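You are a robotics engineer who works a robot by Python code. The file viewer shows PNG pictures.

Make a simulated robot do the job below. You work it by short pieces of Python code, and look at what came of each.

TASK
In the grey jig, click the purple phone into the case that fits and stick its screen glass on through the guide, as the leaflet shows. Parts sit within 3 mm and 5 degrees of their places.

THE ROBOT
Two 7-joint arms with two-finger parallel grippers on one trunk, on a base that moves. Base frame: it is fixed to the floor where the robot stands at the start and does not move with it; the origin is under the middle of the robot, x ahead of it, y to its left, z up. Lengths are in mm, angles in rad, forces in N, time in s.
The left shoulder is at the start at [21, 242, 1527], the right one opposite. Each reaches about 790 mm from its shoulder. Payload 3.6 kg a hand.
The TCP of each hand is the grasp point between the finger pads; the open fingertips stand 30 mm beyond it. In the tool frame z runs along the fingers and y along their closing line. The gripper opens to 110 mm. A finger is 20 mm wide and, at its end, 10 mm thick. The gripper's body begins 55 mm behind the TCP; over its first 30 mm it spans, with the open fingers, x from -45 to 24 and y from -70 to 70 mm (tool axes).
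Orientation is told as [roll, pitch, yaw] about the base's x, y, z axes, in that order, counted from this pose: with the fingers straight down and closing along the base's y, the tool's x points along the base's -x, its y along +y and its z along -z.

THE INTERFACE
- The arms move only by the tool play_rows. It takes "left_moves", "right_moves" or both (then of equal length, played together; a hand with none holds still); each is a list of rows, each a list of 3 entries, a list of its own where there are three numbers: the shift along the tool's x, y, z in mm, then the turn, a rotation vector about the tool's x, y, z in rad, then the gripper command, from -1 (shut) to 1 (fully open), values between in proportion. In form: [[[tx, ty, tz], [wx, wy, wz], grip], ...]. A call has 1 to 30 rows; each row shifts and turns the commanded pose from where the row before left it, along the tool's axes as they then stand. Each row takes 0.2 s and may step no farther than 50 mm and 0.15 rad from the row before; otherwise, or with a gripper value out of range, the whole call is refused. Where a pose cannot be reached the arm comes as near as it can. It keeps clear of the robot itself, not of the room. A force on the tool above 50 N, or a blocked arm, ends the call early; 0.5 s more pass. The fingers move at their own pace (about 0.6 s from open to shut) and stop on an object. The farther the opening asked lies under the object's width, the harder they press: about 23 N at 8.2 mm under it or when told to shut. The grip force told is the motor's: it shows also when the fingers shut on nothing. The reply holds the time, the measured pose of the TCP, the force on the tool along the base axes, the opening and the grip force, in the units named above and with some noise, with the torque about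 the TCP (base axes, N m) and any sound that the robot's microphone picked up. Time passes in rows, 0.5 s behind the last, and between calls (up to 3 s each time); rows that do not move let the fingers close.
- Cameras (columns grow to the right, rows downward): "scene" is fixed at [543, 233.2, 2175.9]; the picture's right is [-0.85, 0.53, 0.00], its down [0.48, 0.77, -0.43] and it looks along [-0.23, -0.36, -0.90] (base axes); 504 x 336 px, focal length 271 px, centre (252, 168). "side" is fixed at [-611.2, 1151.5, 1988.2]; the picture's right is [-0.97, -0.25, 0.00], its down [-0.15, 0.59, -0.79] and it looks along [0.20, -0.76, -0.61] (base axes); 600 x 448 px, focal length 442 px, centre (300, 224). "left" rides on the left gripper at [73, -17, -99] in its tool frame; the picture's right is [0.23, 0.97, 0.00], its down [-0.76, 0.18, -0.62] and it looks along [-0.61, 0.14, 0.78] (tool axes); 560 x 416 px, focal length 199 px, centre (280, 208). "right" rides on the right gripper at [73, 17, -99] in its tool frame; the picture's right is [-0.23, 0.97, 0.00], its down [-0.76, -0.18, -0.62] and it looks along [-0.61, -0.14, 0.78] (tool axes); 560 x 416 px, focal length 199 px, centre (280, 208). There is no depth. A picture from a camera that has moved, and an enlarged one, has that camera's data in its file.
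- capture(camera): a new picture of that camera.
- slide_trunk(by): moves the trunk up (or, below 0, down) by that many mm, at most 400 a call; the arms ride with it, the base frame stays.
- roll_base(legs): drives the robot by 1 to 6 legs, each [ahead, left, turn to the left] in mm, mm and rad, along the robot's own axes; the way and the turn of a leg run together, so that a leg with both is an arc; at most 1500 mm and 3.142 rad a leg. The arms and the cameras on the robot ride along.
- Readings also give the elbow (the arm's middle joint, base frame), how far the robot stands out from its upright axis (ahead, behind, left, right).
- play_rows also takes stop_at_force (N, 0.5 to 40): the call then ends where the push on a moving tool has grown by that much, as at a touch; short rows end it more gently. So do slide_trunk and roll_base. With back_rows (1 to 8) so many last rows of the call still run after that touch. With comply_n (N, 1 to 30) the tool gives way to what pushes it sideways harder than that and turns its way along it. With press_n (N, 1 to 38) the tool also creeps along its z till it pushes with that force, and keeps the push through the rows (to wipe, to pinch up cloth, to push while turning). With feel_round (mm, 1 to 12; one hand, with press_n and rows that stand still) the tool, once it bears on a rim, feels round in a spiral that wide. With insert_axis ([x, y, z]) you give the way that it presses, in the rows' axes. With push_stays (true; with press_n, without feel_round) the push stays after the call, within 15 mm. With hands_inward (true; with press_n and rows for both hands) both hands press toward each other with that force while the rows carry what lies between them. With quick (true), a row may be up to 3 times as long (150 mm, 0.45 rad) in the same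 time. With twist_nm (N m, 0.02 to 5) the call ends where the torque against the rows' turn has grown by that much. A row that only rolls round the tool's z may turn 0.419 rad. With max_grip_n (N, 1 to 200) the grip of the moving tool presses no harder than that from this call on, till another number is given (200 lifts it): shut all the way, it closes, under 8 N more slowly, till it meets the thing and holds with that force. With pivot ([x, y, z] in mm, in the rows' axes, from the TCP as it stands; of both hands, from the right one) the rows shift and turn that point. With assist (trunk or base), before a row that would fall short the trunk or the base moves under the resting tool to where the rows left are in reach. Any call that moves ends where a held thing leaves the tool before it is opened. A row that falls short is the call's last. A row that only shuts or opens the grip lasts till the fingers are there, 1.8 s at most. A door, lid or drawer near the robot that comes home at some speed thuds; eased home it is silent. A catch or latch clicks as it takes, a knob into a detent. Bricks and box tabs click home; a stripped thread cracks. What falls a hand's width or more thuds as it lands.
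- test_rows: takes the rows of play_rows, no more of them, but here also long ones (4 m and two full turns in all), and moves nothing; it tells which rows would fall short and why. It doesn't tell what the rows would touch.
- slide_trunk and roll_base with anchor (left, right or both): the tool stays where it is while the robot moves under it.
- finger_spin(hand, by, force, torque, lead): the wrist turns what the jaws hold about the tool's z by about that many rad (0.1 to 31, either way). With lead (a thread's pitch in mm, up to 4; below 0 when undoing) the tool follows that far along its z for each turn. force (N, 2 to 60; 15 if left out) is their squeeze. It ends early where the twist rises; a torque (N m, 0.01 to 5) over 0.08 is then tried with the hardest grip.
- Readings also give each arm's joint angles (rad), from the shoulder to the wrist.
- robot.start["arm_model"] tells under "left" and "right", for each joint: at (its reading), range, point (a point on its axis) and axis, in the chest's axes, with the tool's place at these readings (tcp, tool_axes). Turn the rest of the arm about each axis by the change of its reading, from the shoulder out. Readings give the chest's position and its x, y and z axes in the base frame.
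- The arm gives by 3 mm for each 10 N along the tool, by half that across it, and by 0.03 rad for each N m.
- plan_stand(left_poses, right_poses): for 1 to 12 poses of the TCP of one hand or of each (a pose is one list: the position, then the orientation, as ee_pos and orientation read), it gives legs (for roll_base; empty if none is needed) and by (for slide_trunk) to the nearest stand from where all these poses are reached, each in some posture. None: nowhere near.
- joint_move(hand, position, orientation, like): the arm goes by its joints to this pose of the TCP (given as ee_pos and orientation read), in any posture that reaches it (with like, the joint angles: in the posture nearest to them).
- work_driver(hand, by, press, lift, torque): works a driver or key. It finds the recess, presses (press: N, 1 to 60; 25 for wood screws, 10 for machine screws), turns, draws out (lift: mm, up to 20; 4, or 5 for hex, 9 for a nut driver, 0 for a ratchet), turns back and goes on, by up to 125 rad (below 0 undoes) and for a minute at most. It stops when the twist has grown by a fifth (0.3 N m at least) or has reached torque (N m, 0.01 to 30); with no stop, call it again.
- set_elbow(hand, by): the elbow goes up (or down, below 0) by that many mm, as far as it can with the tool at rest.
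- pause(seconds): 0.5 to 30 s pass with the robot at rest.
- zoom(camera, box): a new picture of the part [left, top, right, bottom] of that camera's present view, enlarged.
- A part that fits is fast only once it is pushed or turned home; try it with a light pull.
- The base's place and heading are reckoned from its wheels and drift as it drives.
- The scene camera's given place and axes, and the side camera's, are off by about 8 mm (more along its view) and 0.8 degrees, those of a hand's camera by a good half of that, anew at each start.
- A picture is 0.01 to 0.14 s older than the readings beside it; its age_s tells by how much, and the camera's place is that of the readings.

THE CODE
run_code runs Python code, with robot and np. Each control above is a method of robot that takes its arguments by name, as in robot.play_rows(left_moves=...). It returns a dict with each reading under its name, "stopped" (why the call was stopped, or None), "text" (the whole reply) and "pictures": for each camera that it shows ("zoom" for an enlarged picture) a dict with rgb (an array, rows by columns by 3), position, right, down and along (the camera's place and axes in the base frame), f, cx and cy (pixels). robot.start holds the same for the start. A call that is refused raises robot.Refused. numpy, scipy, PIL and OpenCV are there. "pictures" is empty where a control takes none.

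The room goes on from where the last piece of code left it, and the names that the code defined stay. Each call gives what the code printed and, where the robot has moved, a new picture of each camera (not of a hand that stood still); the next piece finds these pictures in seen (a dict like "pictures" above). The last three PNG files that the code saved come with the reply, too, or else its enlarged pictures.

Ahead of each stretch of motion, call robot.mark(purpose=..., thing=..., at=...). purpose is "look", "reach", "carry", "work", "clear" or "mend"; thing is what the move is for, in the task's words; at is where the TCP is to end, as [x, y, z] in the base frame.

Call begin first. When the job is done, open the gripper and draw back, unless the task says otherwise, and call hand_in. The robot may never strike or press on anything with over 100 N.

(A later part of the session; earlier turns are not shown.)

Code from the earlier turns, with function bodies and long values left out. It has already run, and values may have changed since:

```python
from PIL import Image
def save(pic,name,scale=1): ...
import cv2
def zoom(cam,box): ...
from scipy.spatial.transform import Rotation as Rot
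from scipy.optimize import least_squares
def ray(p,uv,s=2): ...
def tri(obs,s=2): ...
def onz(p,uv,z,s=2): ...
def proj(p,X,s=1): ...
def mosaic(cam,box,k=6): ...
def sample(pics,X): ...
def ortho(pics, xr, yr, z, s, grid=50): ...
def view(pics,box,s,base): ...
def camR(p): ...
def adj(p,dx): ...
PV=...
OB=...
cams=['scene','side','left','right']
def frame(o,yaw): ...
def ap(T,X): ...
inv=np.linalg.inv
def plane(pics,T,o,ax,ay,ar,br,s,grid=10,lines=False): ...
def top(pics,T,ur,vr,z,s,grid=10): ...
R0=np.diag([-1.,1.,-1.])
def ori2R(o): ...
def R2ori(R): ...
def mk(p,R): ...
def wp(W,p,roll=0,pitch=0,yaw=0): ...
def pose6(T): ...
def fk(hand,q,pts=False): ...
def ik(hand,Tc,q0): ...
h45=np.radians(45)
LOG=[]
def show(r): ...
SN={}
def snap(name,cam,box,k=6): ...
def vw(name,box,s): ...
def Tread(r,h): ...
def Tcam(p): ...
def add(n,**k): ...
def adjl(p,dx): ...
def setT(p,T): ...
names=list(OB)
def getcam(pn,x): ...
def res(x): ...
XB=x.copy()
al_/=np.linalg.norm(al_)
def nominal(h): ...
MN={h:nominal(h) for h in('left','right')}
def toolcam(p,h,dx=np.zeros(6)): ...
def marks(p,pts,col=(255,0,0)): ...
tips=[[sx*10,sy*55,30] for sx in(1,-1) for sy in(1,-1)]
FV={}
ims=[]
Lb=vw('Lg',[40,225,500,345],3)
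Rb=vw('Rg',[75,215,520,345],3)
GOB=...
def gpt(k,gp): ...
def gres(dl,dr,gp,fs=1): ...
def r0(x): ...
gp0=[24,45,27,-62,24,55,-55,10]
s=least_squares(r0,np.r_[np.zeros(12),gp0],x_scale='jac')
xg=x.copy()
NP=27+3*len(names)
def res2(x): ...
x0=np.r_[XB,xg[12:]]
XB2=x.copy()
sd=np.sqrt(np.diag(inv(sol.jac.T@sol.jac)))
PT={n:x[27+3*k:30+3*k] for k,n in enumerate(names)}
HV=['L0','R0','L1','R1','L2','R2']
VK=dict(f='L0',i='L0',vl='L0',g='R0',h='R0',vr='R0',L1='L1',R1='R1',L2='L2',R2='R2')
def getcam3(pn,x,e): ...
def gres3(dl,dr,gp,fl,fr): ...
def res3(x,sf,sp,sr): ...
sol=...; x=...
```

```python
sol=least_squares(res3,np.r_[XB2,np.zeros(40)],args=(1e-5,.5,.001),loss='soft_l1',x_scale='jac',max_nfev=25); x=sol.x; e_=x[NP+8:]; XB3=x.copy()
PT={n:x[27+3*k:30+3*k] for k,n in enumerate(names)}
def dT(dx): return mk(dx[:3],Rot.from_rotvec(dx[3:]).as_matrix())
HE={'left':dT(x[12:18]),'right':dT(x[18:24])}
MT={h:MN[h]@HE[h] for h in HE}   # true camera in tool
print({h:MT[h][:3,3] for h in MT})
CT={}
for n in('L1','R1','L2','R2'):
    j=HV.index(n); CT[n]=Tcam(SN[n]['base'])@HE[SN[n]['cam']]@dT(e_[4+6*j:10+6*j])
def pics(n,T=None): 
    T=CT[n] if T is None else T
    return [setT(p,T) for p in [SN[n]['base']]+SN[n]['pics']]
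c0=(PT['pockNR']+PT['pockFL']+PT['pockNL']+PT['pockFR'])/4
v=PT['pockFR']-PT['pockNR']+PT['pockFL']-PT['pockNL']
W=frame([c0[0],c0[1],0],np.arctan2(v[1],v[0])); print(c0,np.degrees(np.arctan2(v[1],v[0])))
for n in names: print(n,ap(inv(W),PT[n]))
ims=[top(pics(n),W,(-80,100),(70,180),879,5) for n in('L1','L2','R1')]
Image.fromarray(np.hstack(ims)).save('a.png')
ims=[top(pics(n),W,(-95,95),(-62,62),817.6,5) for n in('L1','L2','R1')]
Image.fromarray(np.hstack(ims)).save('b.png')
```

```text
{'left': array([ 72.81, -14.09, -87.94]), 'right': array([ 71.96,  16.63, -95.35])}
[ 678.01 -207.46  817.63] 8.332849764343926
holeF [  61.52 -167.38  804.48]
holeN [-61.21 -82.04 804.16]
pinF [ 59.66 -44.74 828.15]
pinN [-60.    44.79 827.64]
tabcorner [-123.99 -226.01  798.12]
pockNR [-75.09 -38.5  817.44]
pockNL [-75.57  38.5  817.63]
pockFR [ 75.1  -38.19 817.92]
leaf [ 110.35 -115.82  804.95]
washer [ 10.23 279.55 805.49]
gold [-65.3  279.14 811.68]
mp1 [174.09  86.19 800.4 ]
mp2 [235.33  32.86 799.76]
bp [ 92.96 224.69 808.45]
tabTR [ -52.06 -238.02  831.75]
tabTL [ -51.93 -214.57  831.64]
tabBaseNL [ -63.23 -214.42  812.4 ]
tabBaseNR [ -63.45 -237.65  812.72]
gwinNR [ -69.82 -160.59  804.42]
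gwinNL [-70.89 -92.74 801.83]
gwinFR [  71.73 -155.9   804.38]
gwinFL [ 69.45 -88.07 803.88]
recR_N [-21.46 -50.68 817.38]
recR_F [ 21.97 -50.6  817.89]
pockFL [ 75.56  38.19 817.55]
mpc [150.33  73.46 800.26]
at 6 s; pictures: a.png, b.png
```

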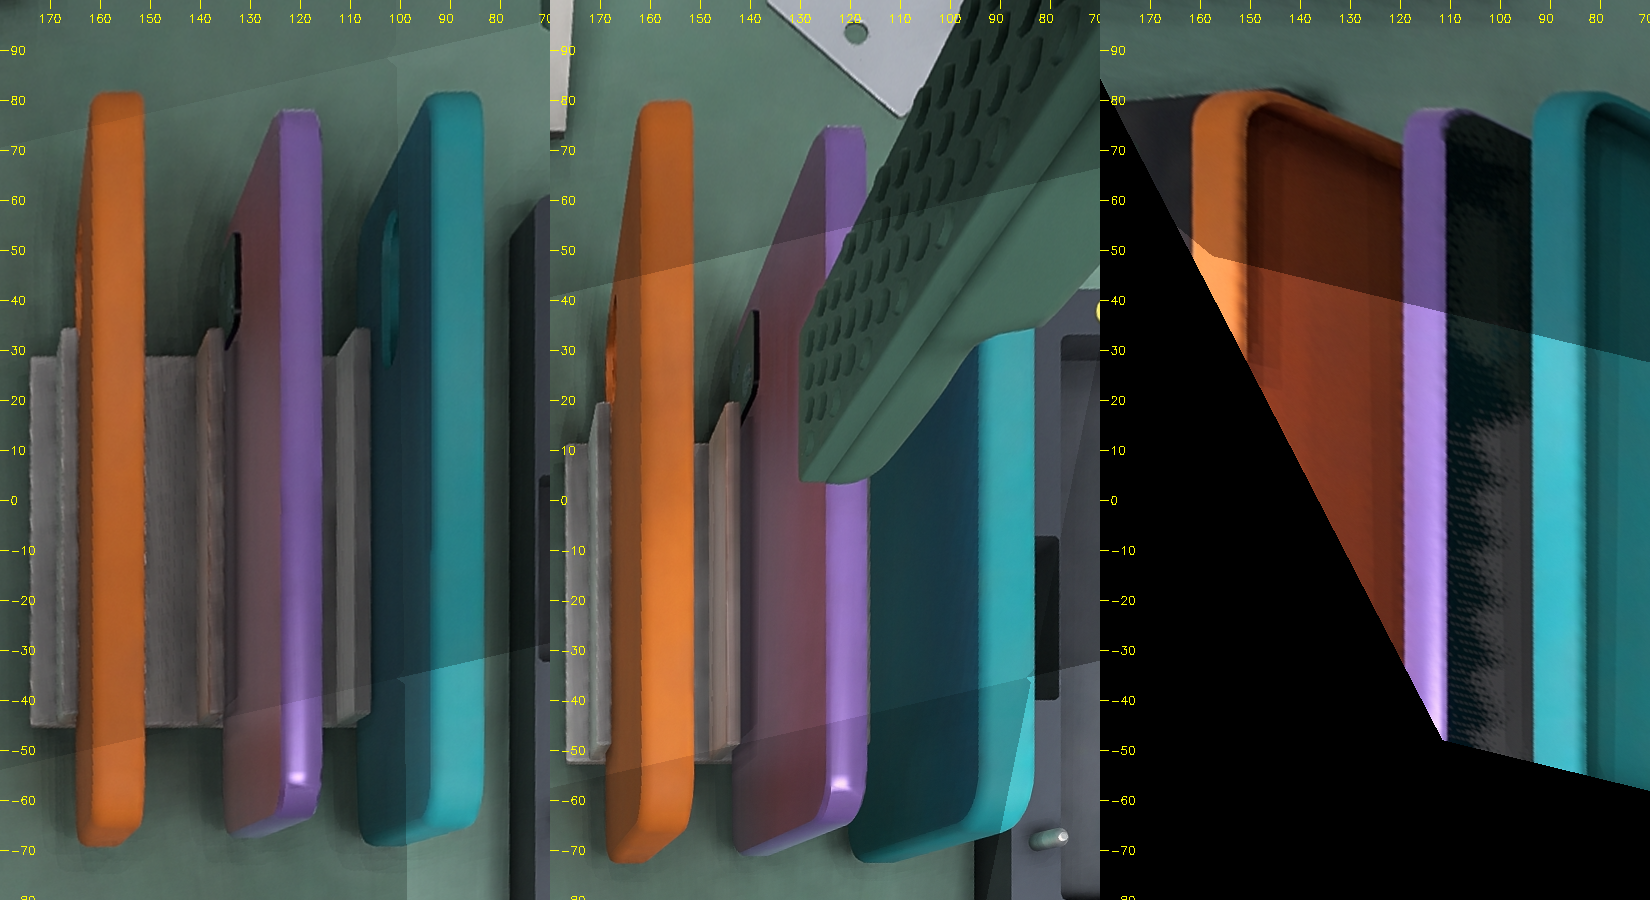

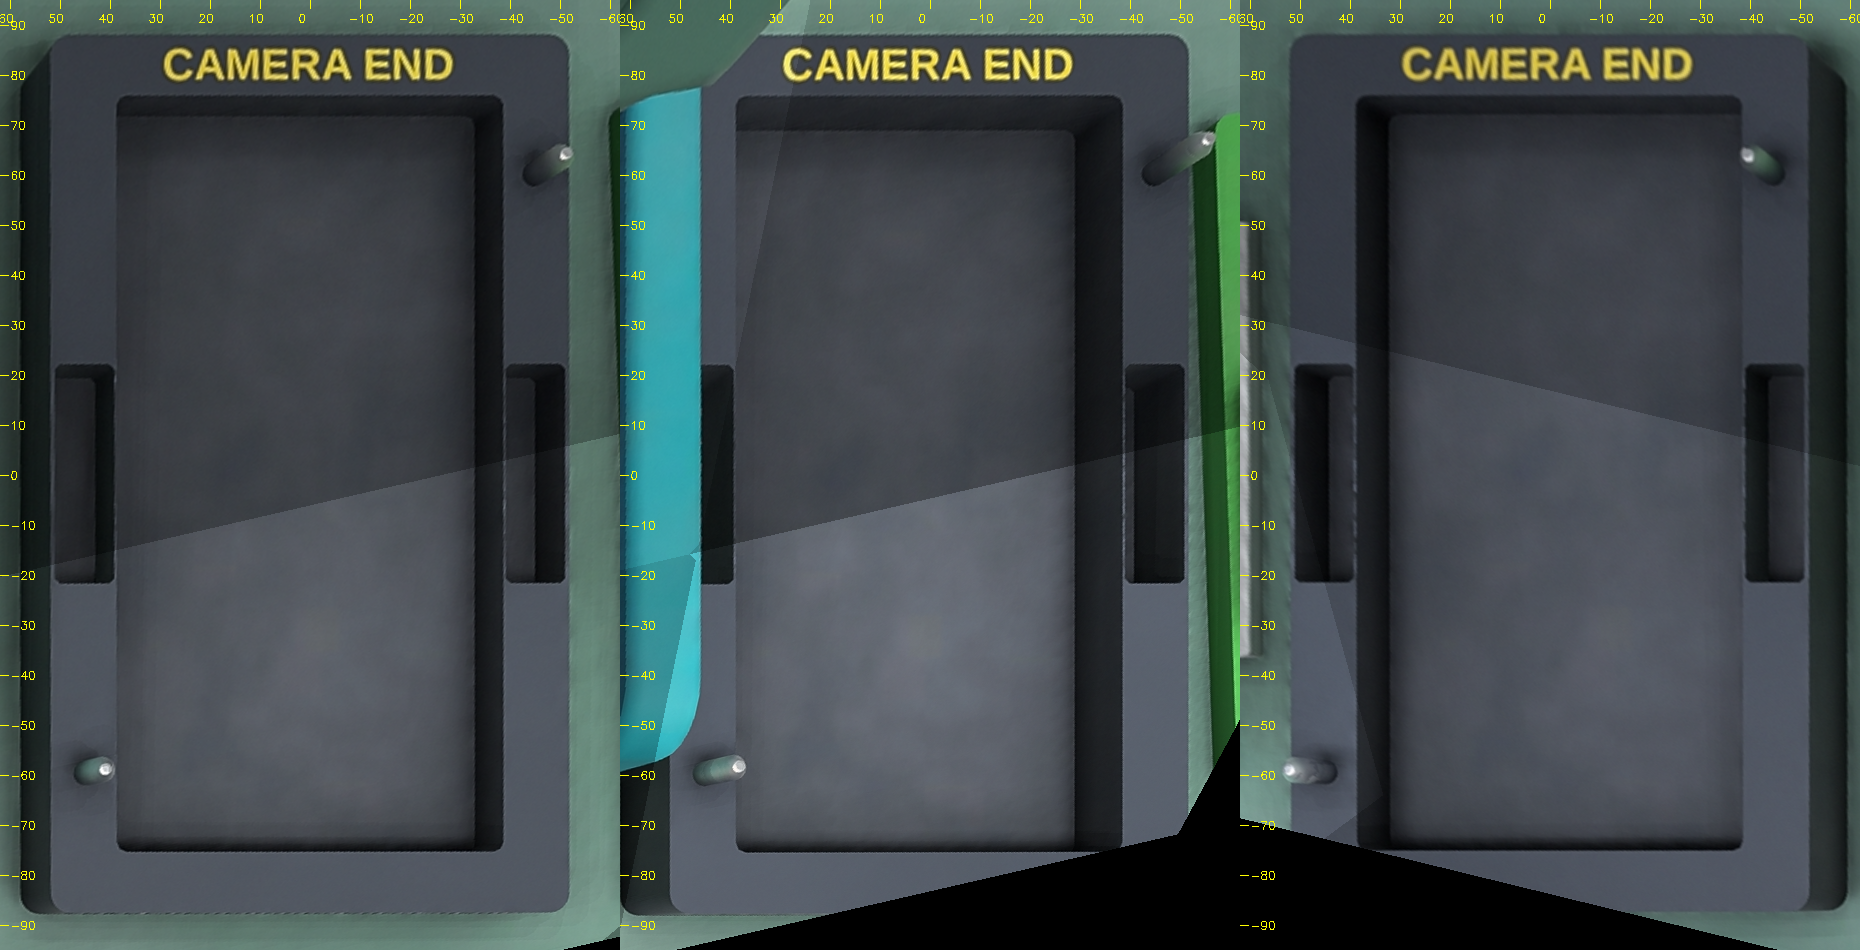

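```python
from scipy.spatial.transform import Slerp
from math import comb
def avgT(Ts):
    return mk(np.mean([T[:3,3] for T in Ts],0),Rot.from_matrix([T[:3,:3] for T in Ts]).mean().as_matrix())
def meas(h,r=None):
    r=r or LOG[-1]; p=robot.capture(camera=h)['pictures'][h]
    return avgT([Tread(r,h),Tcam(p)@inv(MN[h])])
def wdesc(T,F=None):
    Q=inv(W if F is None else F)@T; return np.r_[Q[:3,3],np.degrees(R2ori(Q[:3,:3]))]
def sm(t): t=np.clip(t,0,1); return t*t*(3-2*t)
def ease(t): return 0.35*t+0.65*sm(t)
def path(T0,T1,n,via=(),rot=(0,1),g0=None,g1=None,gw=(0,1),e=ease):
    """Bezier from T0 to T1 with control points via (base frame); returns [(T,opening)]"""
    P=[T0[:3,3]]+[np.array(v,float) for v in via]+[T1[:3,3]]; m=len(P)-1
    sl=Slerp([0,1],Rot.from_matrix([T0[:3,:3],T1[:3,:3]])); out=[]
    for k in range(1,n+1):
        s=e(k/n); p=sum(comb(m,j)*s**j*(1-s)**(m-j)*P[j] for j in range(m+1))
        R=sl(float(np.clip((s-rot[0])/(rot[1]-rot[0]),0,1))).as_matrix()
        gg=g0 if g1 is None else g0+(g1-g0)*np.clip((k/n-gw[0])/(gw[1]-gw[0]),0,1)
        out.append((mk(p,R),gg))
    return out
def torows(T0,seq):
    rows=[];T=T0
    for Tn,op in seq:
        D=inv(T)@Tn; rows.append([[float(v) for v in D[:3,3]],[float(v) for v in Rot.from_matrix(D[:3,:3]).as_rotvec()],float(np.clip(op/55-1,-1,1))]); T=Tn
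    return rows
CMD={h:meas(h) for h in('left','right')}; GR={'left':110,'right':110}
def play(left=None,right=None,test=False,quiet=False,**kw):
    seq={'left':left,'right':right}; n=max(len(s) for s in seq.values() if s); a={}
    for h,s in seq.items():
        if s: seq[h]=s=list(s)+[s[-1]]*(n-len(s)); a[h+'_moves']=torows(CMD[h],s)
    if test:
        for k,v in a.items(): print(k,'max step',max(np.linalg.norm(r[0]) for r in v).round(1),max(np.linalg.norm(r[1]) for r in v).round(3))
        print(robot.test_rows(**a)['text']); return
    r=robot.play_rows(**a,**kw); LOG.append(r)
    print('t',r['time'],'stopped:',r['stopped'])
    for h,s in seq.items():
        if s:
            CMD[h]=s[-1][0]; GR[h]=s[-1][1]; m=meas(h,r)
            print(h,'cmd',wdesc(CMD[h]),'meas',wdesc(m),'F',r[h+'_contact_force'],'M',r[h+'_wrist_torque'],'open',r[h+'_opening'],'grip',r[h+'_finger_force'])
            if r['stopped']: CMD[h]=m
    std=('time','left_','right_','trunk','robot x','stands','chest')
    for l in r['text'].split('\n'):
        if not l.startswith(std): print('  >',l)
    return r
def hold(h,n,op=None): return [(CMD[h],GR[h] if op is None else op)]*n
def mark(p,t,T): robot.mark(purpose=p,thing=t,at=[float(v) for v in T[:3,3]])
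print(wdesc(CMD['left']),wdesc(CMD['right']))
TL=wp(W,[48,156.45,922]); TR=wp(W,[0,-55,1000],roll=h45)
sl=path(CMD['left'],TL,8,via=[ap(W,[40,160,965])],g0=110,g1=30,gw=(0,.7))
sr=path(CMD['right'],TR,8,g0=110,g1=96)
play(sl,sr,test=True)
```

```text
[-21.91 207.83 974.25  -0.02   0.03  -0.18] [ -11.59 -251.82  967.91   -0.02    0.02   -0.27]
left_moves max step 18.5 0.001
right_moves max step 32.6 0.128
every row is in reach
at 6 s; pictures: scene, side
```

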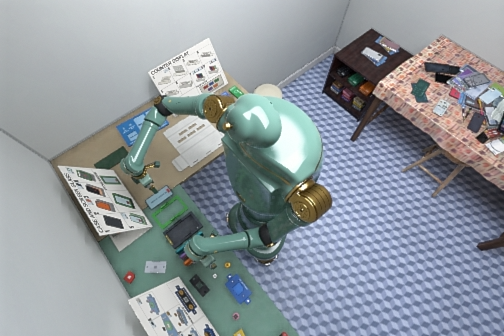

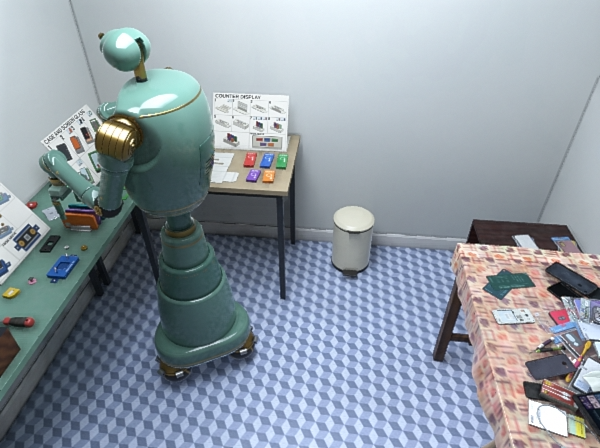

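```python
mark('reach','orange case',TL)
r=play(sl,sr); print(r['pictures'].keys(), r['left_joint angles'], r['right_joint angles'])
def shot(n,h,box,k=4):
    snap(n,h,box,k); SN[n]['read']=LOG[-1]; SN[n]['cmd']=CMD[h].copy(); CT[n]=meas(h)@MT[h]
shot('L3','left',[0,0,400,270]); shot('R3','right',[20,0,500,270])
p=setT(vw('L3',[100,0,400,270],4),CT['L3'])
def draw(p,segs,col=(255,255,0),im=None):
    im=p['rgb'].copy() if im is None else im
    for s in segs:
        uv=proj(p,np.array(s)); cv2.polylines(im,[np.round((uv-.5)*16).astype(np.int32)],False,col,1,cv2.LINE_AA,4)
    return im
im=draw(p,[ap(W,[[-54,v,z],[75,v,z]]) for v,z in((151.2,879),(161.7,879),(115,875),(123.3,875))])
Image.fromarray(im).save('a.png')
```

```text
t 7.9 stopped: None
left cmd [ 48.   156.45 922.    -0.     0.     0.  ] meas [ 49.12 155.78 920.39   0.08   0.11   0.01] F [0.2, 0.8, 0.0] M [0.01, 0.02, -0.02] open 30.2 grip 0.0
right cmd [   0.  -55. 1000.   45.    0.    0.] meas [ -0.84 -55.37 998.54  45.07  -0.02   0.12] F [0.2, -0.4, 0.5] M [0.0, 0.01, -0.03] open 95.8 grip 0.1
  > left joints allow a turn about the tool's z of: [4.363, -1.047]
  > right joints allow a turn about the tool's z of: [2.443, -3.84]
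dict_keys([]) [0.67, -0.145, -0.621, 1.025, 0.911, -1.993, 1.267] [0.618, 0.833, -0.862, 1.604, 2.063, -1.311, 0.717]
at 8 s; pictures: scene, right, left, side, a.png
```

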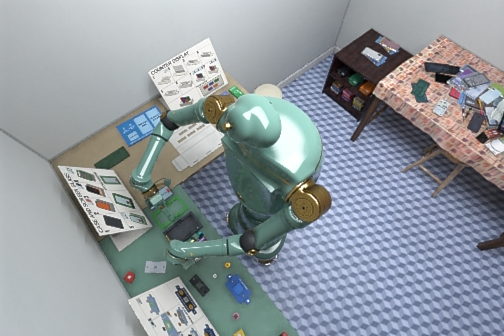

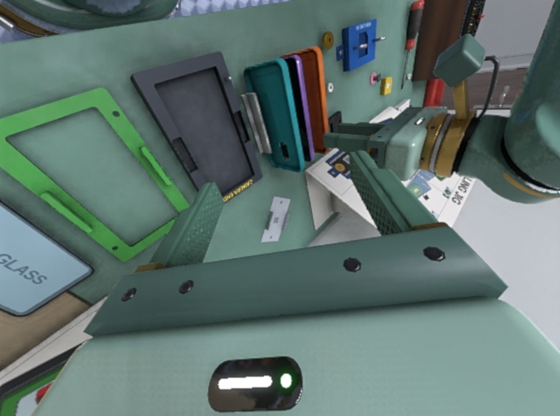

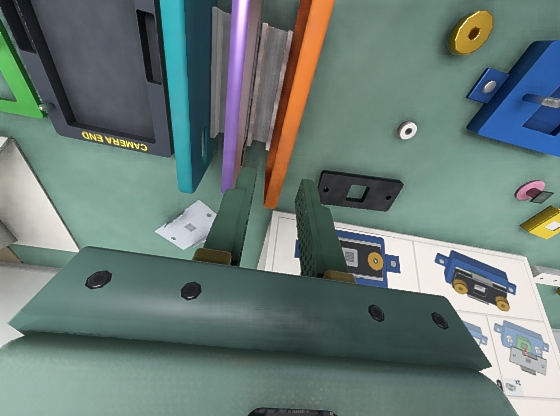

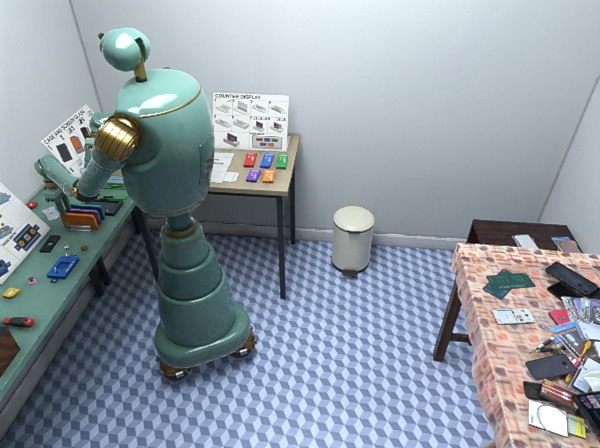

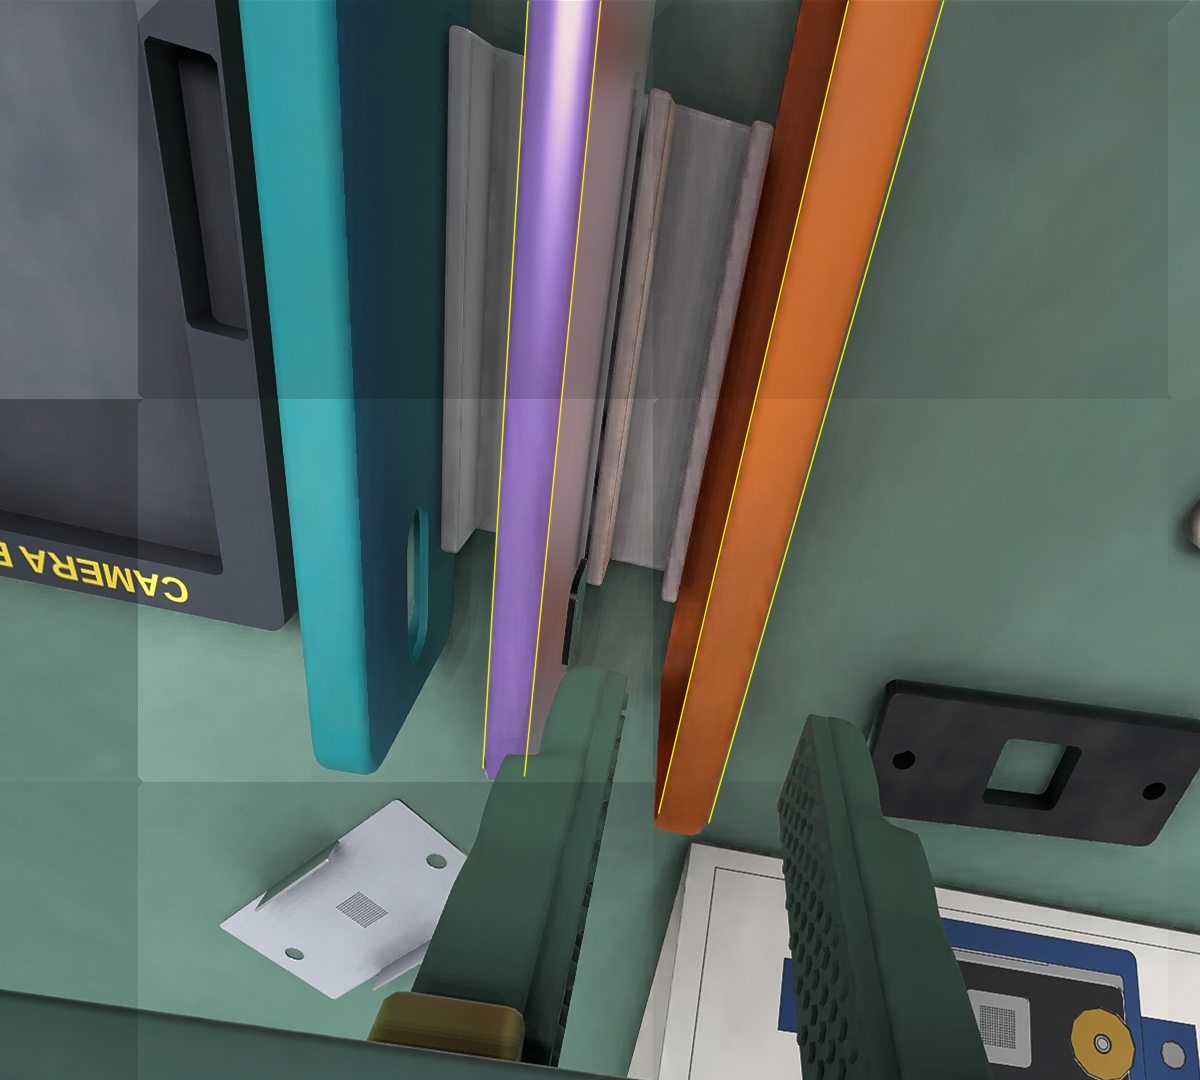

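```python
from scipy.ndimage import map_coordinates, gaussian_filter1d
def tiles(n):
    S=SN[n]
    if 'lin' not in S: S['lin']=[np.log(np.asarray(p['rgb'],np.float32)+25) for p in S['pics']]
    return list(zip(S['pics'],S['lin']))
def nproj(Xc): return Xc[...,:2]/Xc[...,2:]
def find_edges(n,Xc,Dc,r=2.0,thr=0.05,sig=0.22):
    """Xc,Dc: points and tangents in the camera frame. r in original px. returns idx, measured normalized pt, normal"""
    f0=SN[n]['base']['f']; a=nproj(Xc); t=nproj(Xc+0.5*Dc)-a; t/=np.linalg.norm(t,axis=1)[:,None]; nn=np.c_[-t[:,1],t[:,0]]
    ss=np.arange(-r-1,r+1.001,0.05); tt=np.linspace(-.8,.8,7); out=[]
    TT=tiles(n)
    for k in range(len(a)):
        if Xc[k,2]<=0: continue
        best=None
        for p,L in TT:
            uv=a[k]*p['f']+[p['cx'],p['cy']]; H,Wd=L.shape[:2]; m=min(uv[0],Wd-uv[0],uv[1],H-uv[1])*f0/p['f']
            if m>r+1.5 and (best is None or (p['f'],m)>best[0]): best=((p['f'],m),p,L)
        if best is None: continue
        _,p,L=best
        q=(a[k]+(ss[:,None,None]*nn[k]+tt[None,:,None]*t[k])/f0)*p['f']+[p['cx']-.5,p['cy']-.5]
        pr=np.stack([map_coordinates(L[...,c_],[q[...,1],q[...,0]],order=1).mean(1) for c_ in range(3)],1)
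        gr=np.linalg.norm(gaussian_filter1d(pr,sig/0.05,axis=0,order=1),axis=1)/0.05
        pk=np.where((gr[1:-1]>gr[:-2])&(gr[1:-1]>=gr[2:])&(np.abs(ss[1:-1])<=r)&(gr[1:-1]>thr))[0]+1
        if not len(pk): continue
        j=pk[np.argmax(np.sqrt(gr[pk])*np.exp(-.5*(ss[pk]/(0.7*r))**2))]
        out.append((k,a[k]+ss[j]*nn[k]/f0,nn[k],gr[j]))
    if not out: return np.zeros(0,int),np.zeros((0,2)),np.zeros((0,2))
    return np.array([o[0] for o in out]),np.array([o[1] for o in out]),np.array([o[2] for o in out])
def seg(a,b,n):
    a=np.array(a,float);b=np.array(b,float);s=(np.arange(n)+.5)/n
    return np.c_[a+s[:,None]*(b-a),np.tile((b-a)/np.linalg.norm(b-a),(n,1))]
def rect(hu,hv,z,m=4,nu=24,nv=12,c=(0,0),sides='FNLR'):
    S=dict(F=seg([hu,-hv+m,z],[hu,hv-m,z],nv),N=seg([-hu,-hv+m,z],[-hu,hv-m,z],nv),L=seg([-hu+m,hv,z],[hu-m,hv,z],nu),R=seg([-hu+m,-hv,z],[hu-m,-hv,z],nu))
    o=np.vstack([S[k] for k in sides]); o[:,:2]+=c; return o
def circ(c,r,n=16):
    th=np.arange(n)*2*np.pi/n
    return np.c_[c[0]+r*np.cos(th),c[1]+r*np.sin(th),np.full(n,c[2]),-np.sin(th),np.cos(th),np.zeros(n)]
def tf6(T,E): return np.c_[ap(T,E[:,:3]),E[:,3:]@T[:3,:3].T]
def jigE(d,z=0):
    pu,pv,ou,ov,ru=d; E=[rect(pu,pv,z,sides='FN'),rect(ou,ov,z,sides='FN')]
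    for s in(1,-1):
        for v in(pv,ov): E+=[seg([-pu+4,s*v,z],[-25,s*v,z],10),seg([25,s*v,z],[pu-4,s*v,z],10)]
        for t in(1,-1): E+=[seg([t*ru,s*41,z],[t*ru,s*49,z],3)]
    return np.vstack(E)
def guideE(d,z=0):
    wu,wv,ou,ov,hu,hv,hr=d; E=[rect(wu,wv,z,sides='FN'),rect(ou,ov,z,m=5,sides='FN'),circ([hu,-hv,z],hr),circ([-hu,hv,z],hr)]
    for s in(1,-1):
        for v in(wv,ov): E+=[seg([-wu+4,s*v,z],[-32,s*v,z],8),seg([34,s*v,z],[wu-4,s*v,z],8)]
    return np.vstack(E)
ims=[top(pics(n),W,(-90,90),(-185,-62),804.3,5) for n in('L1','R1','R2','R3')]
Image.fromarray(np.hstack(ims)).resize((1968,720)).save('a.png')
ims=[top(pics(n),W,(-80,90),(-270,-180),812.5,5) for n in('L1','R1','R2','R3')]
Image.fromarray(np.hstack(ims)).save('b.png')
save(vw('R3',[120,30,400,230],5),'c.png')
```

```text
at 8 s; pictures: a.png, b.png, c.png
```

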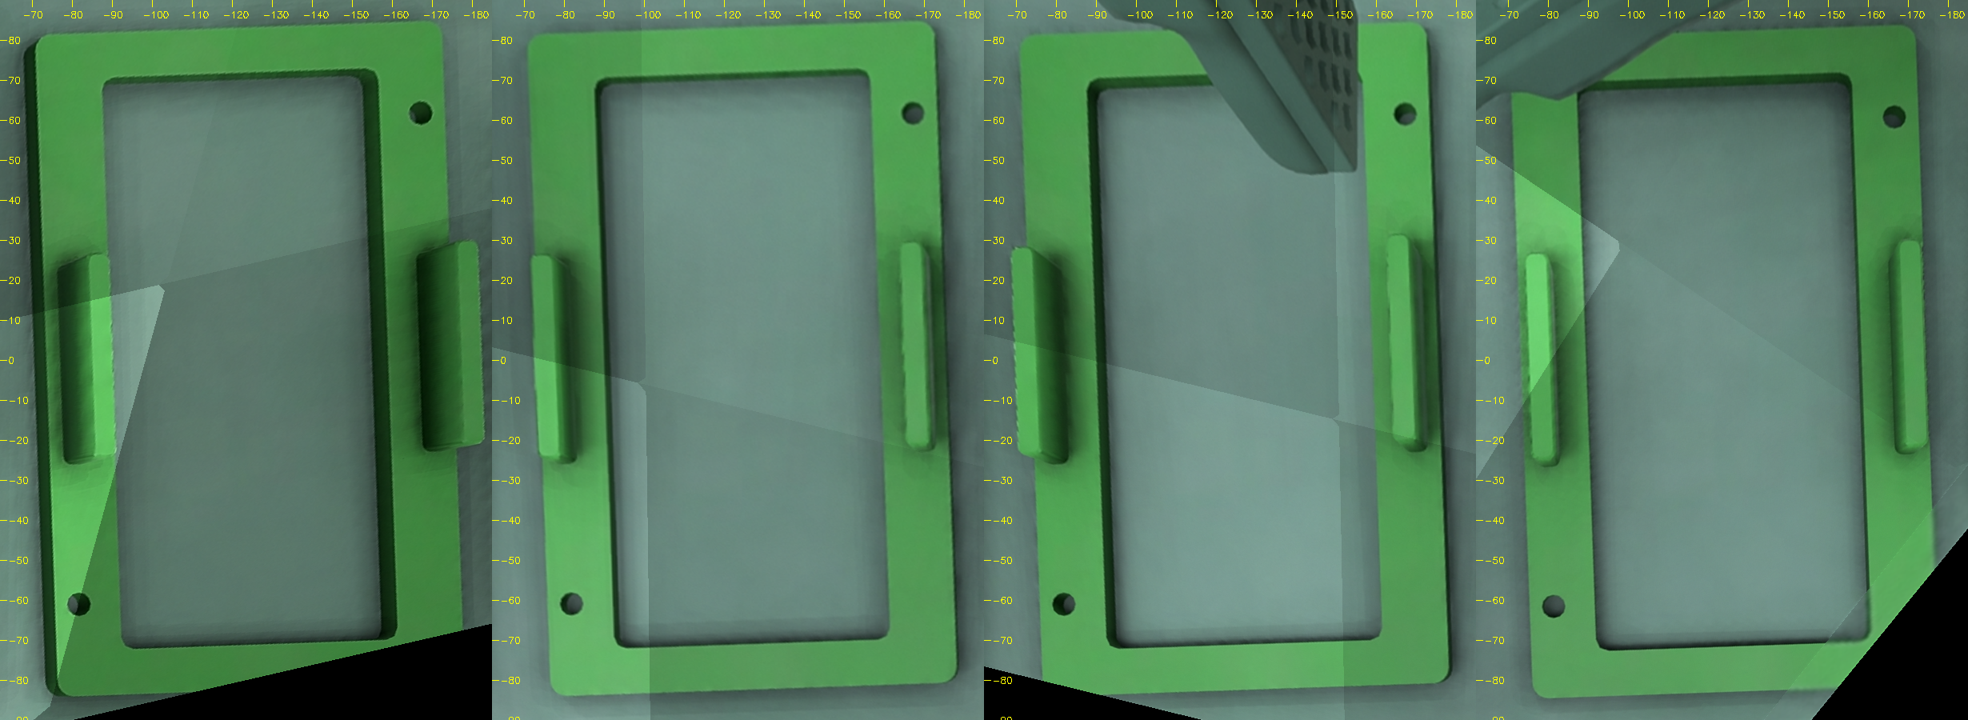

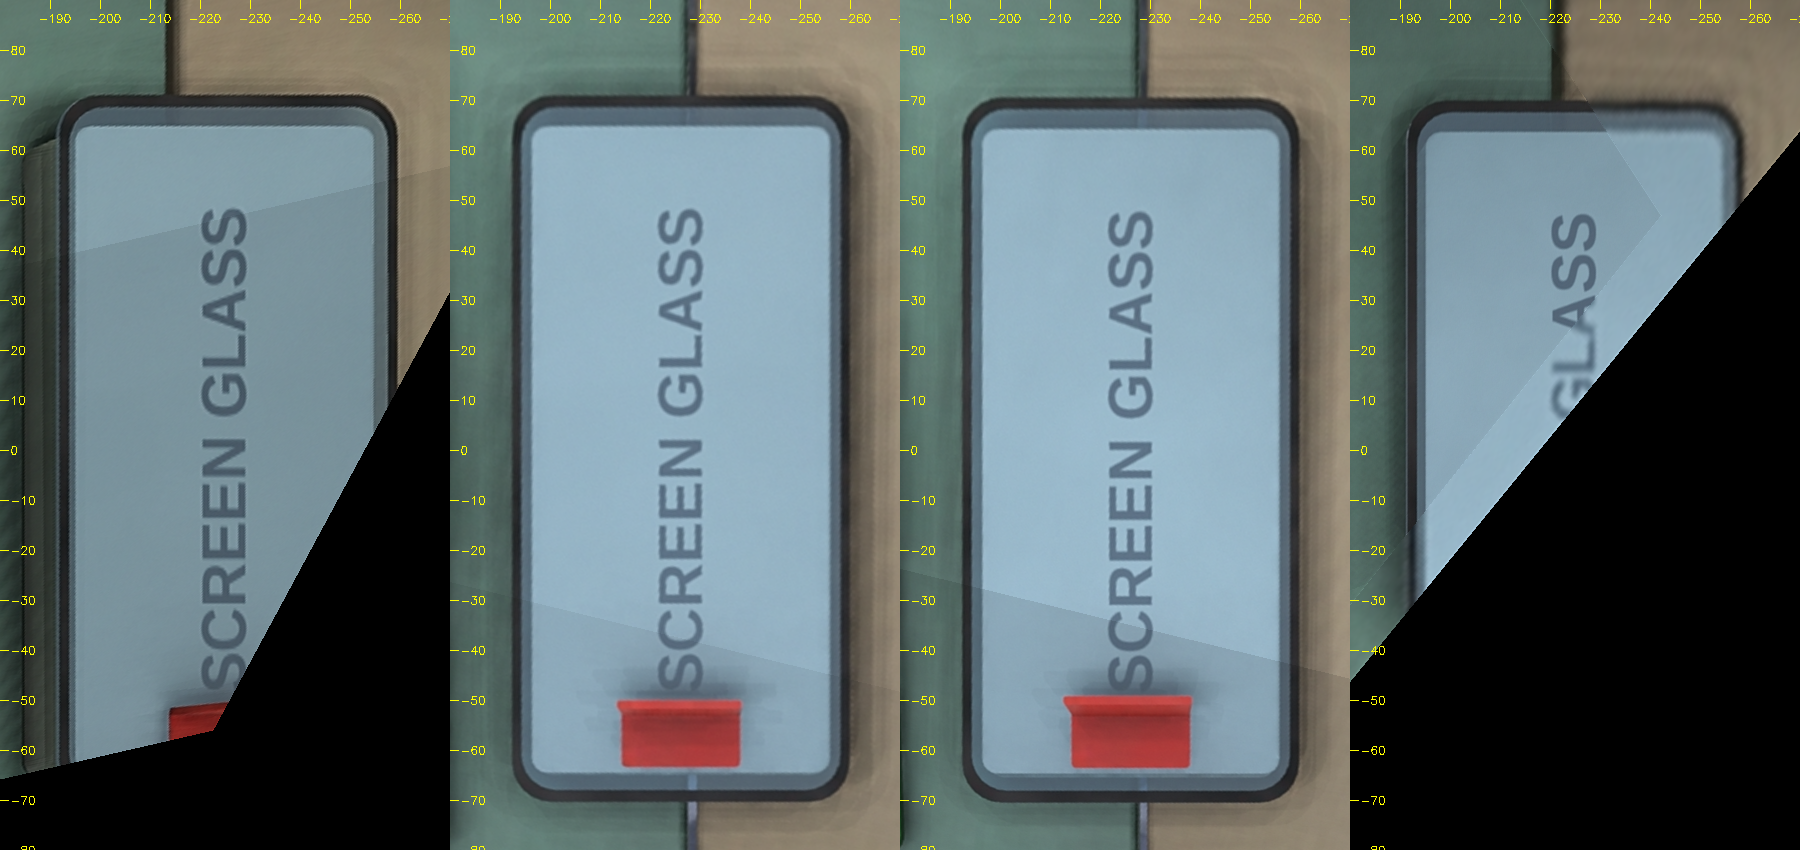

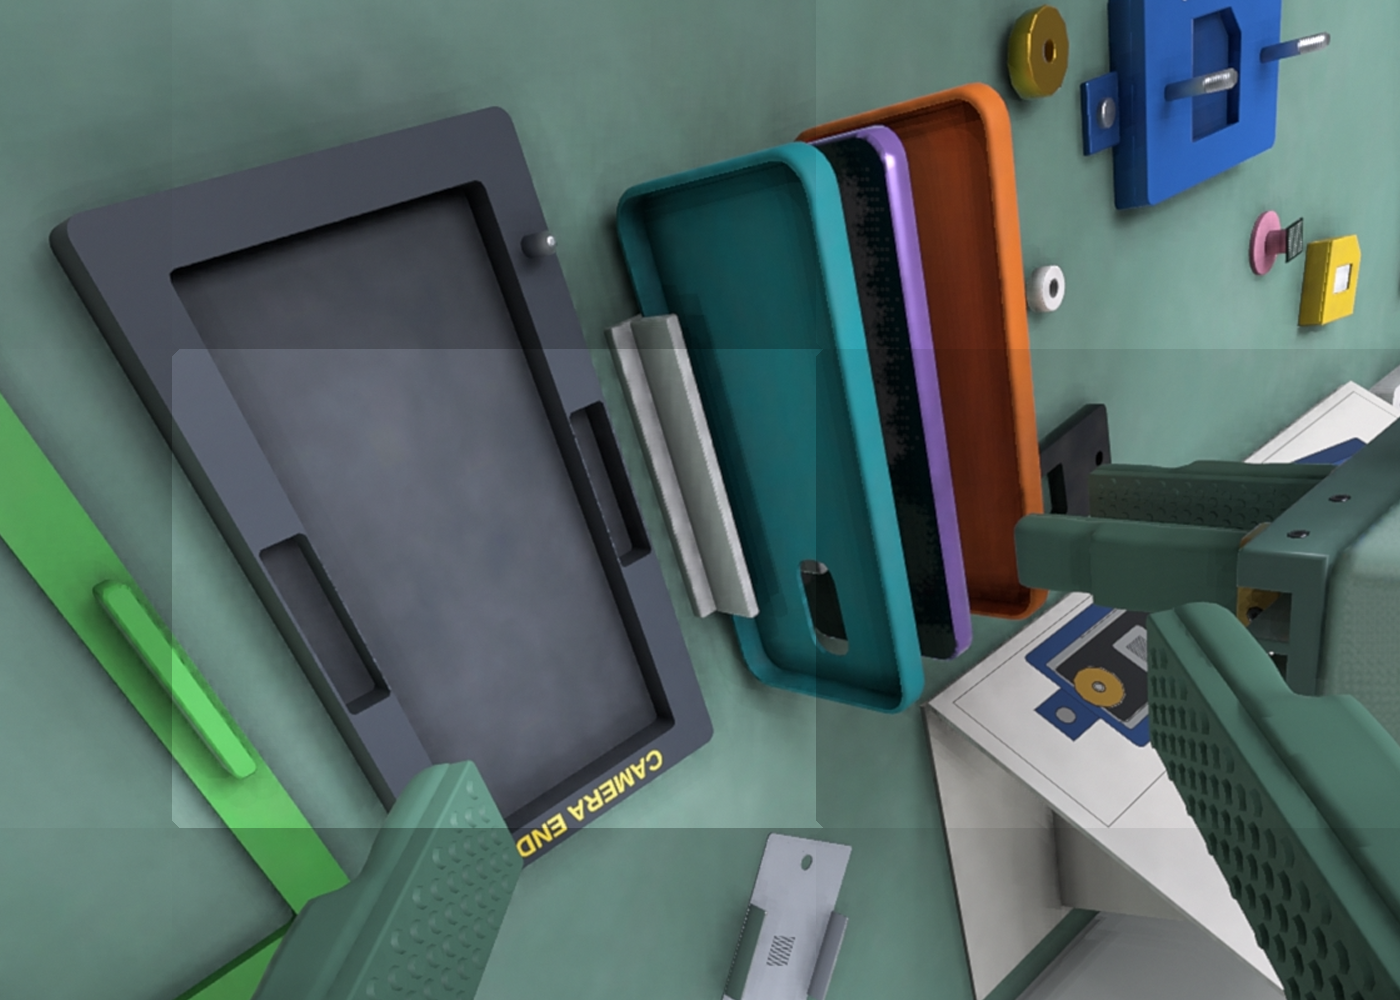

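```python
def glassE(d,z=0): return rect(d[0],d[1],z,m=10,nu=20,nv=10)
MEAS={}
for n in('L1','R1','L2','R2','L3','R3'):
    h=SN[n]['cam']; r_={'1':LOG[0],'2':LOG[1],'3':LOG[2]}[n[1]]
    MEAS[n]=avgT([Tread(r_,h),Tcam(SN[n]['base'])@inv(MN[h])])
OBJ={'jig':[jigE,[0,0,817.6,0],[75.5,38.65,87.7,52,21.8]],'guide':[guideE,[0.2,-124.5,804.3,np.radians(1.85)],[70.8,34.3,82.3,50.7,60,44.7,2.9]],'glass':[glassE,[0.2,-226,812.5,0],[70.2,33.6]]}
USE={'L1':['jig','guide','glass'],'R1':['jig','guide','glass'],'L2':['jig'],'R2':['jig','guide','glass'],'L3':['jig'],'R3':['jig','guide']}
W1=W.copy()
def objT(p): return W1@frame(p[:3],p[3])
def globalfit(USE,rs=(1.6,0.9,0.7),verbose=True):
    global MT,HE
    vs=list(USE); x=[*np.r_[HE['left'][:3,3],Rot.from_matrix(HE['left'][:3,:3]).as_rotvec()],*np.r_[HE['right'][:3,3],Rot.from_matrix(HE['right'][:3,:3]).as_rotvec()],*XB3[NP:NP+8]]
    ix={}
    for o,(fn,p,d) in OBJ.items(): ix[o]=len(x); x+=list(p)+list(d)
    for n in vs:
        ix[n]=len(x); D=inv(MEAS[n])@CT[n]@inv(MT[SN[n]['cam']]); x+=list(D[:3,3])+list(Rot.from_matrix(D[:3,:3]).as_rotvec())
    x=np.array(x); xi=x.copy()
    def cam(n,x):
        h=SN[n]['cam']; return MEAS[n]@dT(x[ix[n]:ix[n]+6])@MN[h]@dT(x[:6] if h=='left' else x[6:12])
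    def edges(o,x):
        k=ix[o]; return tf6(objT(x[k:k+4]),OBJ[o][0](x[k+4:k+4+len(OBJ[o][2])]))
    for r_ in rs:
        M=[]
        for n in vs:
            for o in USE[n]:
                E=tf6(inv(cam(n,x)),edges(o,x)); M.append((n,o)+find_edges(n,E[:,:3],E[:,3:],r_))
        def parts(x):
            EE={o:edges(o,x) for o in OBJ}; CC={n:inv(cam(n,x)) for n in vs}
            return [((nproj(ap(CC[n],EE[o][idx,:3]))-m)*nn).sum(1)*199.2 for n,o,idx,m,nn in M]
        def rr(x):
            e=np.concatenate(parts(x))/0.12; e=np.sign(e)*np.sqrt(np.log1p(e*e))*0.6
            pri=[x[ix[n]:ix[n]+6]/np.array([.4,.4,.4,.0008,.0008,.0008]) for n in vs]
            return np.r_[e,np.concatenate(pri),np.array(gres3(x[:6],x[6:12],x[12:20],0,0))*0.7,(x[20:ix[vs[0]]]-xi[20:ix[vs[0]]])/3]
        s=least_squares(rr,x,x_scale='jac',max_nfev=30); x=s.x
    sd=np.sqrt(np.diag(inv(s.jac.T@s.jac)))
    HE={'left':dT(x[:6]),'right':dT(x[6:12])}; MT={h:MN[h]@HE[h] for h in HE}
    for n in vs: CT[n]=cam(n,x)
    for o in OBJ:
        k=ix[o]; OBJ[o][1]=x[k:k+4].copy(); OBJ[o][2]=x[k+4:k+4+len(OBJ[o][2])].copy(); print(o,x[k:k+3],np.degrees(x[k+3]).round(2),OBJ[o][2],'sd',sd[k:k+3])
    print('HE',x[:3],np.degrees(x[3:6]),x[6:9],np.degrees(x[9:12]),'sd',sd[6:9],np.degrees(sd[9:12]),'gp',x[12:20])
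    for n in vs: print(n,x[ix[n]:ix[n]+6]*[1,1,1,1e3,1e3,1e3])
    for (n,o,idx,m,nn),e in zip(M,parts(x)): print(n,o,len(e),'med',np.median(np.abs(e)).round(3) if len(e) else '',end='; ')
globalfit(USE)
```

```text
jig [ -0.31   0.08 817.  ] 0.09 [75.61 38.69 87.9  51.92 21.88] sd [0.24 0.18 0.36]
guide [  -0.15 -124.72  803.4 ] 2.07 [71.55 34.58 82.96 50.99 59.92 44.93  2.74] sd [0.26 0.21 0.38]
glass [  -0.07 -226.54  811.2 ] 0.06 [70.85 33.88] sd [0.29 0.27 0.39]
HE [ 2.62 -5.92  9.02] [ 0.08 -0.16 -0.24] [-0.05 -1.07  3.33] [ 0.06 -0.41  0.07] sd [0.13 0.12 0.19] [0.04 0.04 0.04] gp [ 22.73  45.48  24.95 -62.7   21.36  55.55 -53.39   9.64]
L1 [ 0.45  0.44  0.24 -0.36  0.45  0.3 ]
R1 [ 0.13 -0.18  0.38  0.32  0.47 -0.13]
L2 [-0.3  -0.01  0.59 -0.48 -0.14  0.19]
R2 [-0.27  0.4  -0.52 -0.29 -0.41 -0.32]
L3 [-0.05 -0.04 -0.31  0.16 -0.06 -0.24]
R3 [ 0.02 -0.12 -0.72 -0.04 -0.3   0.23]
L1 jig 140 med 0.004; L1 guide 134 med 0.002; L1 glass 37 med 0.004; R1 jig 130 med 0.003; R1 guide 144 med 0.024; R1 glass 60 med 0.004; L2 jig 108 med 0.013; R2 jig 87 med 0.005; R2 guide 136 med 0.025; R2 glass 60 med 0.005; L3 jig 72 med 0.047; R3 jig 131 med 0.045; R3 guide 125 med 0.003;
at 8 s; pictures: none, as the robot has not moved
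```

```python
W=objT(OBJ['jig'][1]); ZJ=W[2,3]; W[2,3]=0
def est(n): return CT[n]@inv(MT[SN[n]['cam']])
CMD['left']=est('L3'); CMD['right']=est('R3'); print(wdesc(CMD['left']),wdesc(CMD['right']))
ims=[top(pics(n),W,(-80,100),(105,175),878.4,5) for n in('L1','L2','L3','R3')]
Image.fromarray(np.hstack(ims)).save('a.png')
TG=wp(W,[48,156.4,885])
mark('reach','orange case',TG)
r=play(path(CMD['left'],TG,4,g0=30)+[(TG,0)])
```

```text
[ 49.7  155.59 920.71   0.07   0.1   -0.06] [ -0.63 -56.04 998.96  45.08  -0.02   0.01]
t 9.5 stopped: None
left cmd [ 48.  156.4 885.    0.    0.   -0. ] meas [ 47.14 157.12 885.77   0.14   0.14  -0.11] F [0.8, 0.1, -0.4] M [0.01, 0.0, 0.03] open 9.6 grip 23.2
  > left joints allow a turn about the tool's z of: [4.363, -1.396]
at 10 s; pictures: scene, left, side, a.png
```

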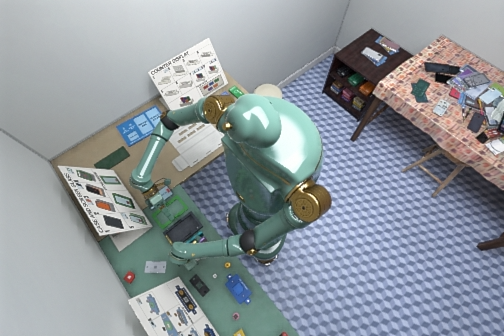

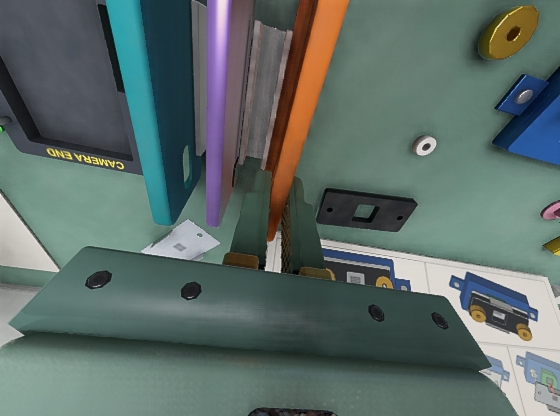

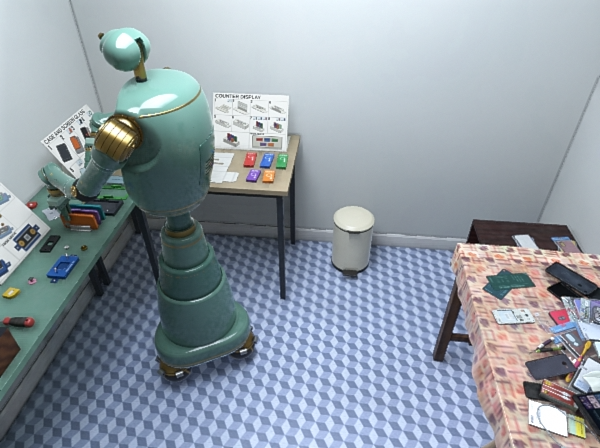

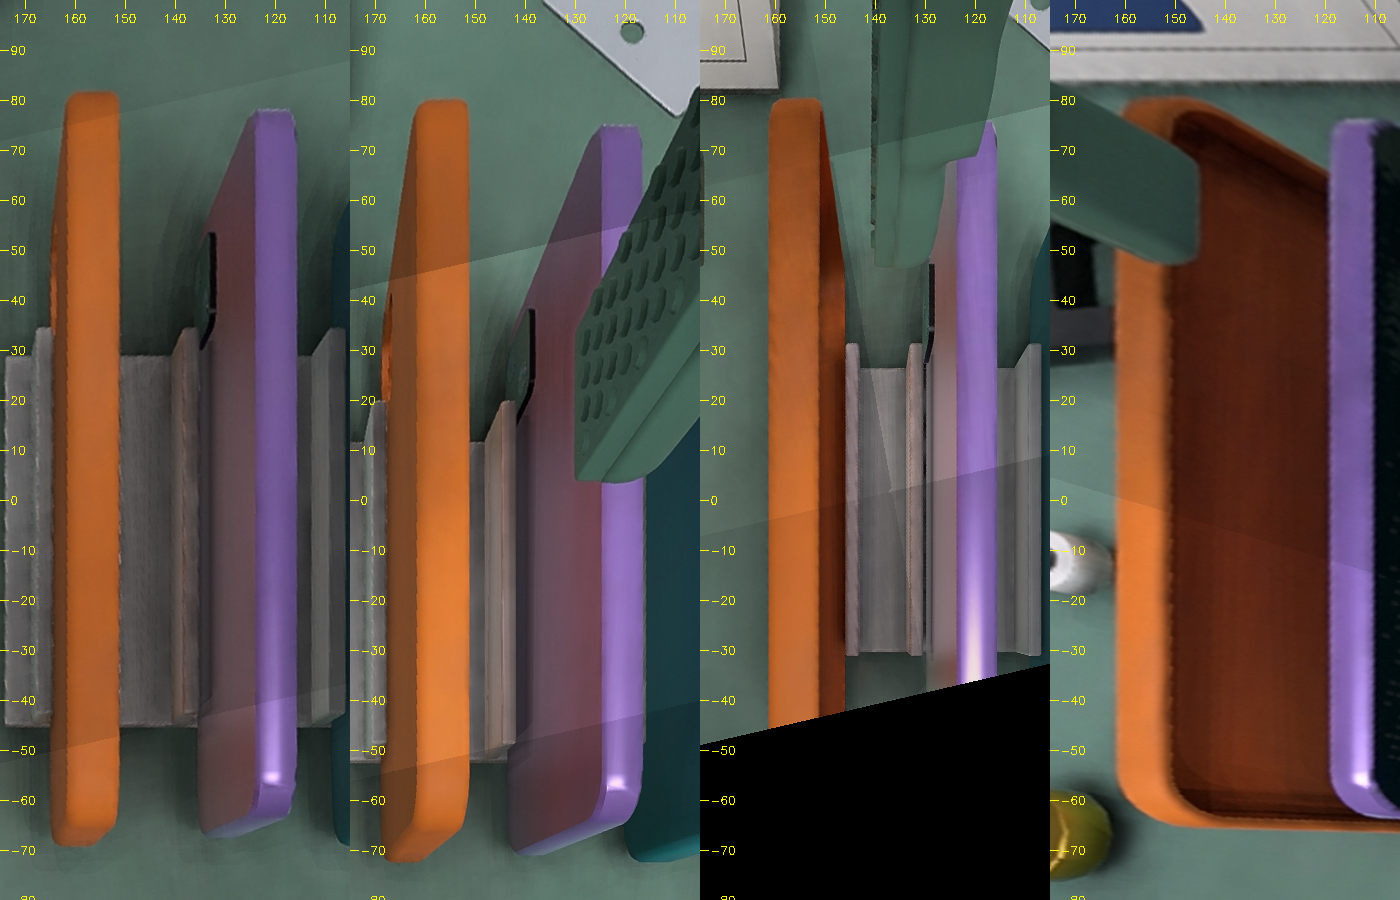

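```python
from scipy.spatial import cKDTree
def boxpts(x,y,z,d=3):
    g_=[np.linspace(a,b,max(2,int(abs(b-a)/d)+1)) for a,b in(x,y,z)]; G=np.stack(np.meshgrid(*g_,indexing='ij'),-1)
    m=np.ones(G.shape[:3],bool); m[1:-1,1:-1,1:-1]=False; return G[m]
def handpts(h,op):
    P=[]; o=op/2; s=-1 if h=='left' else 1
    for k in(1,-1):
        P+=[boxpts((-10,10),(k*o,k*(o+10)),(0,30),2),boxpts((-12,12),(k*o,k*(o+16)),(-45,0),2.5),boxpts((-15,15),(k*o,k*(o+20)),(-58,-45),3)]
    P+=[boxpts((-45,24),(-70,70),(-85,-54),5),boxpts((-45,35),(-65,65),(-125,-85),6),boxpts((-50,50),(-50,50),(-240,-125),8),boxpts((52,100),(s*17-24,s*17+24),(-135,-85),5)]
    return np.vstack(P)
def dist(A,B): return cKDTree(B).query(A)[0].min()
CASE=boxpts((-75,75),(-37.8,37.8),(-5.25,5.25),2); PHONE=boxpts((-72.5,72.5),(-35.7,35.7),(-4.15,4.15),2)
def Kp(p,deg): return W@mk(p,Rot.from_euler('x',deg,degrees=True).as_matrix())
Kcase=Kp([10.4,156.3,840.7],90); Kph=Kp([10.2,119.1,838.7],90); Kteal=Kp([10.4,88.4,840.7],90)
CMD['left']=meas('left'); Lc=inv(Kcase)@CMD['left']
KH=Kp([0,115,966],45)
def rgrip(K,n,u=0,t=0): return K@mk([u,t,n],R0)
TLh=KH@Lc; print(wdesc(TLh))
p0=CMD['left'][:3,3]
sl=path(CMD['left'],TLh,13,via=[p0+[0,0,50],p0+[0,0,100]],rot=(.42,1),g0=0)
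TRp=rgrip(KH,66)
sr=hold('right',7)+path(CMD['right'],TRp,8,g0=96)
sl=sl+[sl[-1]]*2
for (A,_),(B,_) in zip(sl,sr):
    c_=ap(A@inv(Lc),CASE); HL=ap(A,handpts('left',10)); HR=ap(B,handpts('right',96))
    print(wdesc(A)[:4],'case-phone',dist(c_,ap(Kph,PHONE)).round(),'case-teal',dist(c_,ap(Kteal,CASE)).round(),'L-R',dist(HL,HR).round(),'case-R',dist(c_,HR).round())
print('at grasp',dist(ap(TLh,handpts('left',30)),ap(rgrip(KH,30),handpts('right',96))),dist(ap(TLh,handpts('left',30)),ap(rgrip(KH,30),handpts('right',75))))
play(sl,sr,test=True)
```

```text
[ 36.74 147.45 997.29 -44.86   0.02  -0.18]
[ 47.14 157.12 891.45   0.14] case-phone 28.0 case-teal 57.0 L-R 86.0 case-R 198.0
[ 47.13 157.11 900.03   0.14] case-phone 28.0 case-teal 57.0 L-R 86.0 case-R 192.0
[ 47.09 157.07 910.88   0.14] case-phone 28.0 case-teal 57.0 L-R 85.0 case-R 185.0
[ 46.97 156.96 923.3    0.14] case-phone 28.0 case-teal 57.0 L-R 82.0 case-R 178.0
[ 46.7  156.71 936.5    0.14] case-phone 27.0 case-teal 57.0 L-R 82.0 case-R 170.0
[ 46.2  156.24 949.65  -2.12] case-phone 24.0 case-teal 53.0 L-R 84.0 case-R 163.0
[ 45.4  155.5  961.97 -10.01] case-phone 14.0 case-teal 41.0 L-R 91.0 case-R 155.0
[ 44.27 154.45 972.79 -17.77] case-phone 20.0 case-teal 34.0 L-R 94.0 case-R 141.0
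[ 42.83 153.11 981.66 -25.12] case-phone 30.0 case-teal 36.0 L-R 92.0 case-R 123.0
[ 41.17 151.56 988.36 -31.77] case-phone 41.0 case-teal 41.0 L-R 87.0 case-R 100.0
[ 39.44 149.96 992.98 -37.47] case-phone 52.0 case-teal 47.0 L-R 70.0 case-R 79.0
[ 37.88 148.51 995.82 -41.92] case-phone 60.0 case-teal 53.0 L-R 50.0 case-R 60.0
[ 36.74 147.45 997.29 -44.86] case-phone 65.0 case-teal 57.0 L-R 34.0 case-R 46.0
[ 36.74 147.45 997.29 -44.86] case-phone 65.0 case-teal 57.0 L-R 26.0 case-R 37.0
[ 36.74 147.45 997.29 -44.86] case-phone 65.0 case-teal 57.0 L-R 22.0 case-R 32.0
at grasp 12.695908485649282 12.689696220573804
left_moves max step 13.2 0.138
right_moves max step 20.4 0.0
every row is in reach
at 10 s; pictures: scene, side
```

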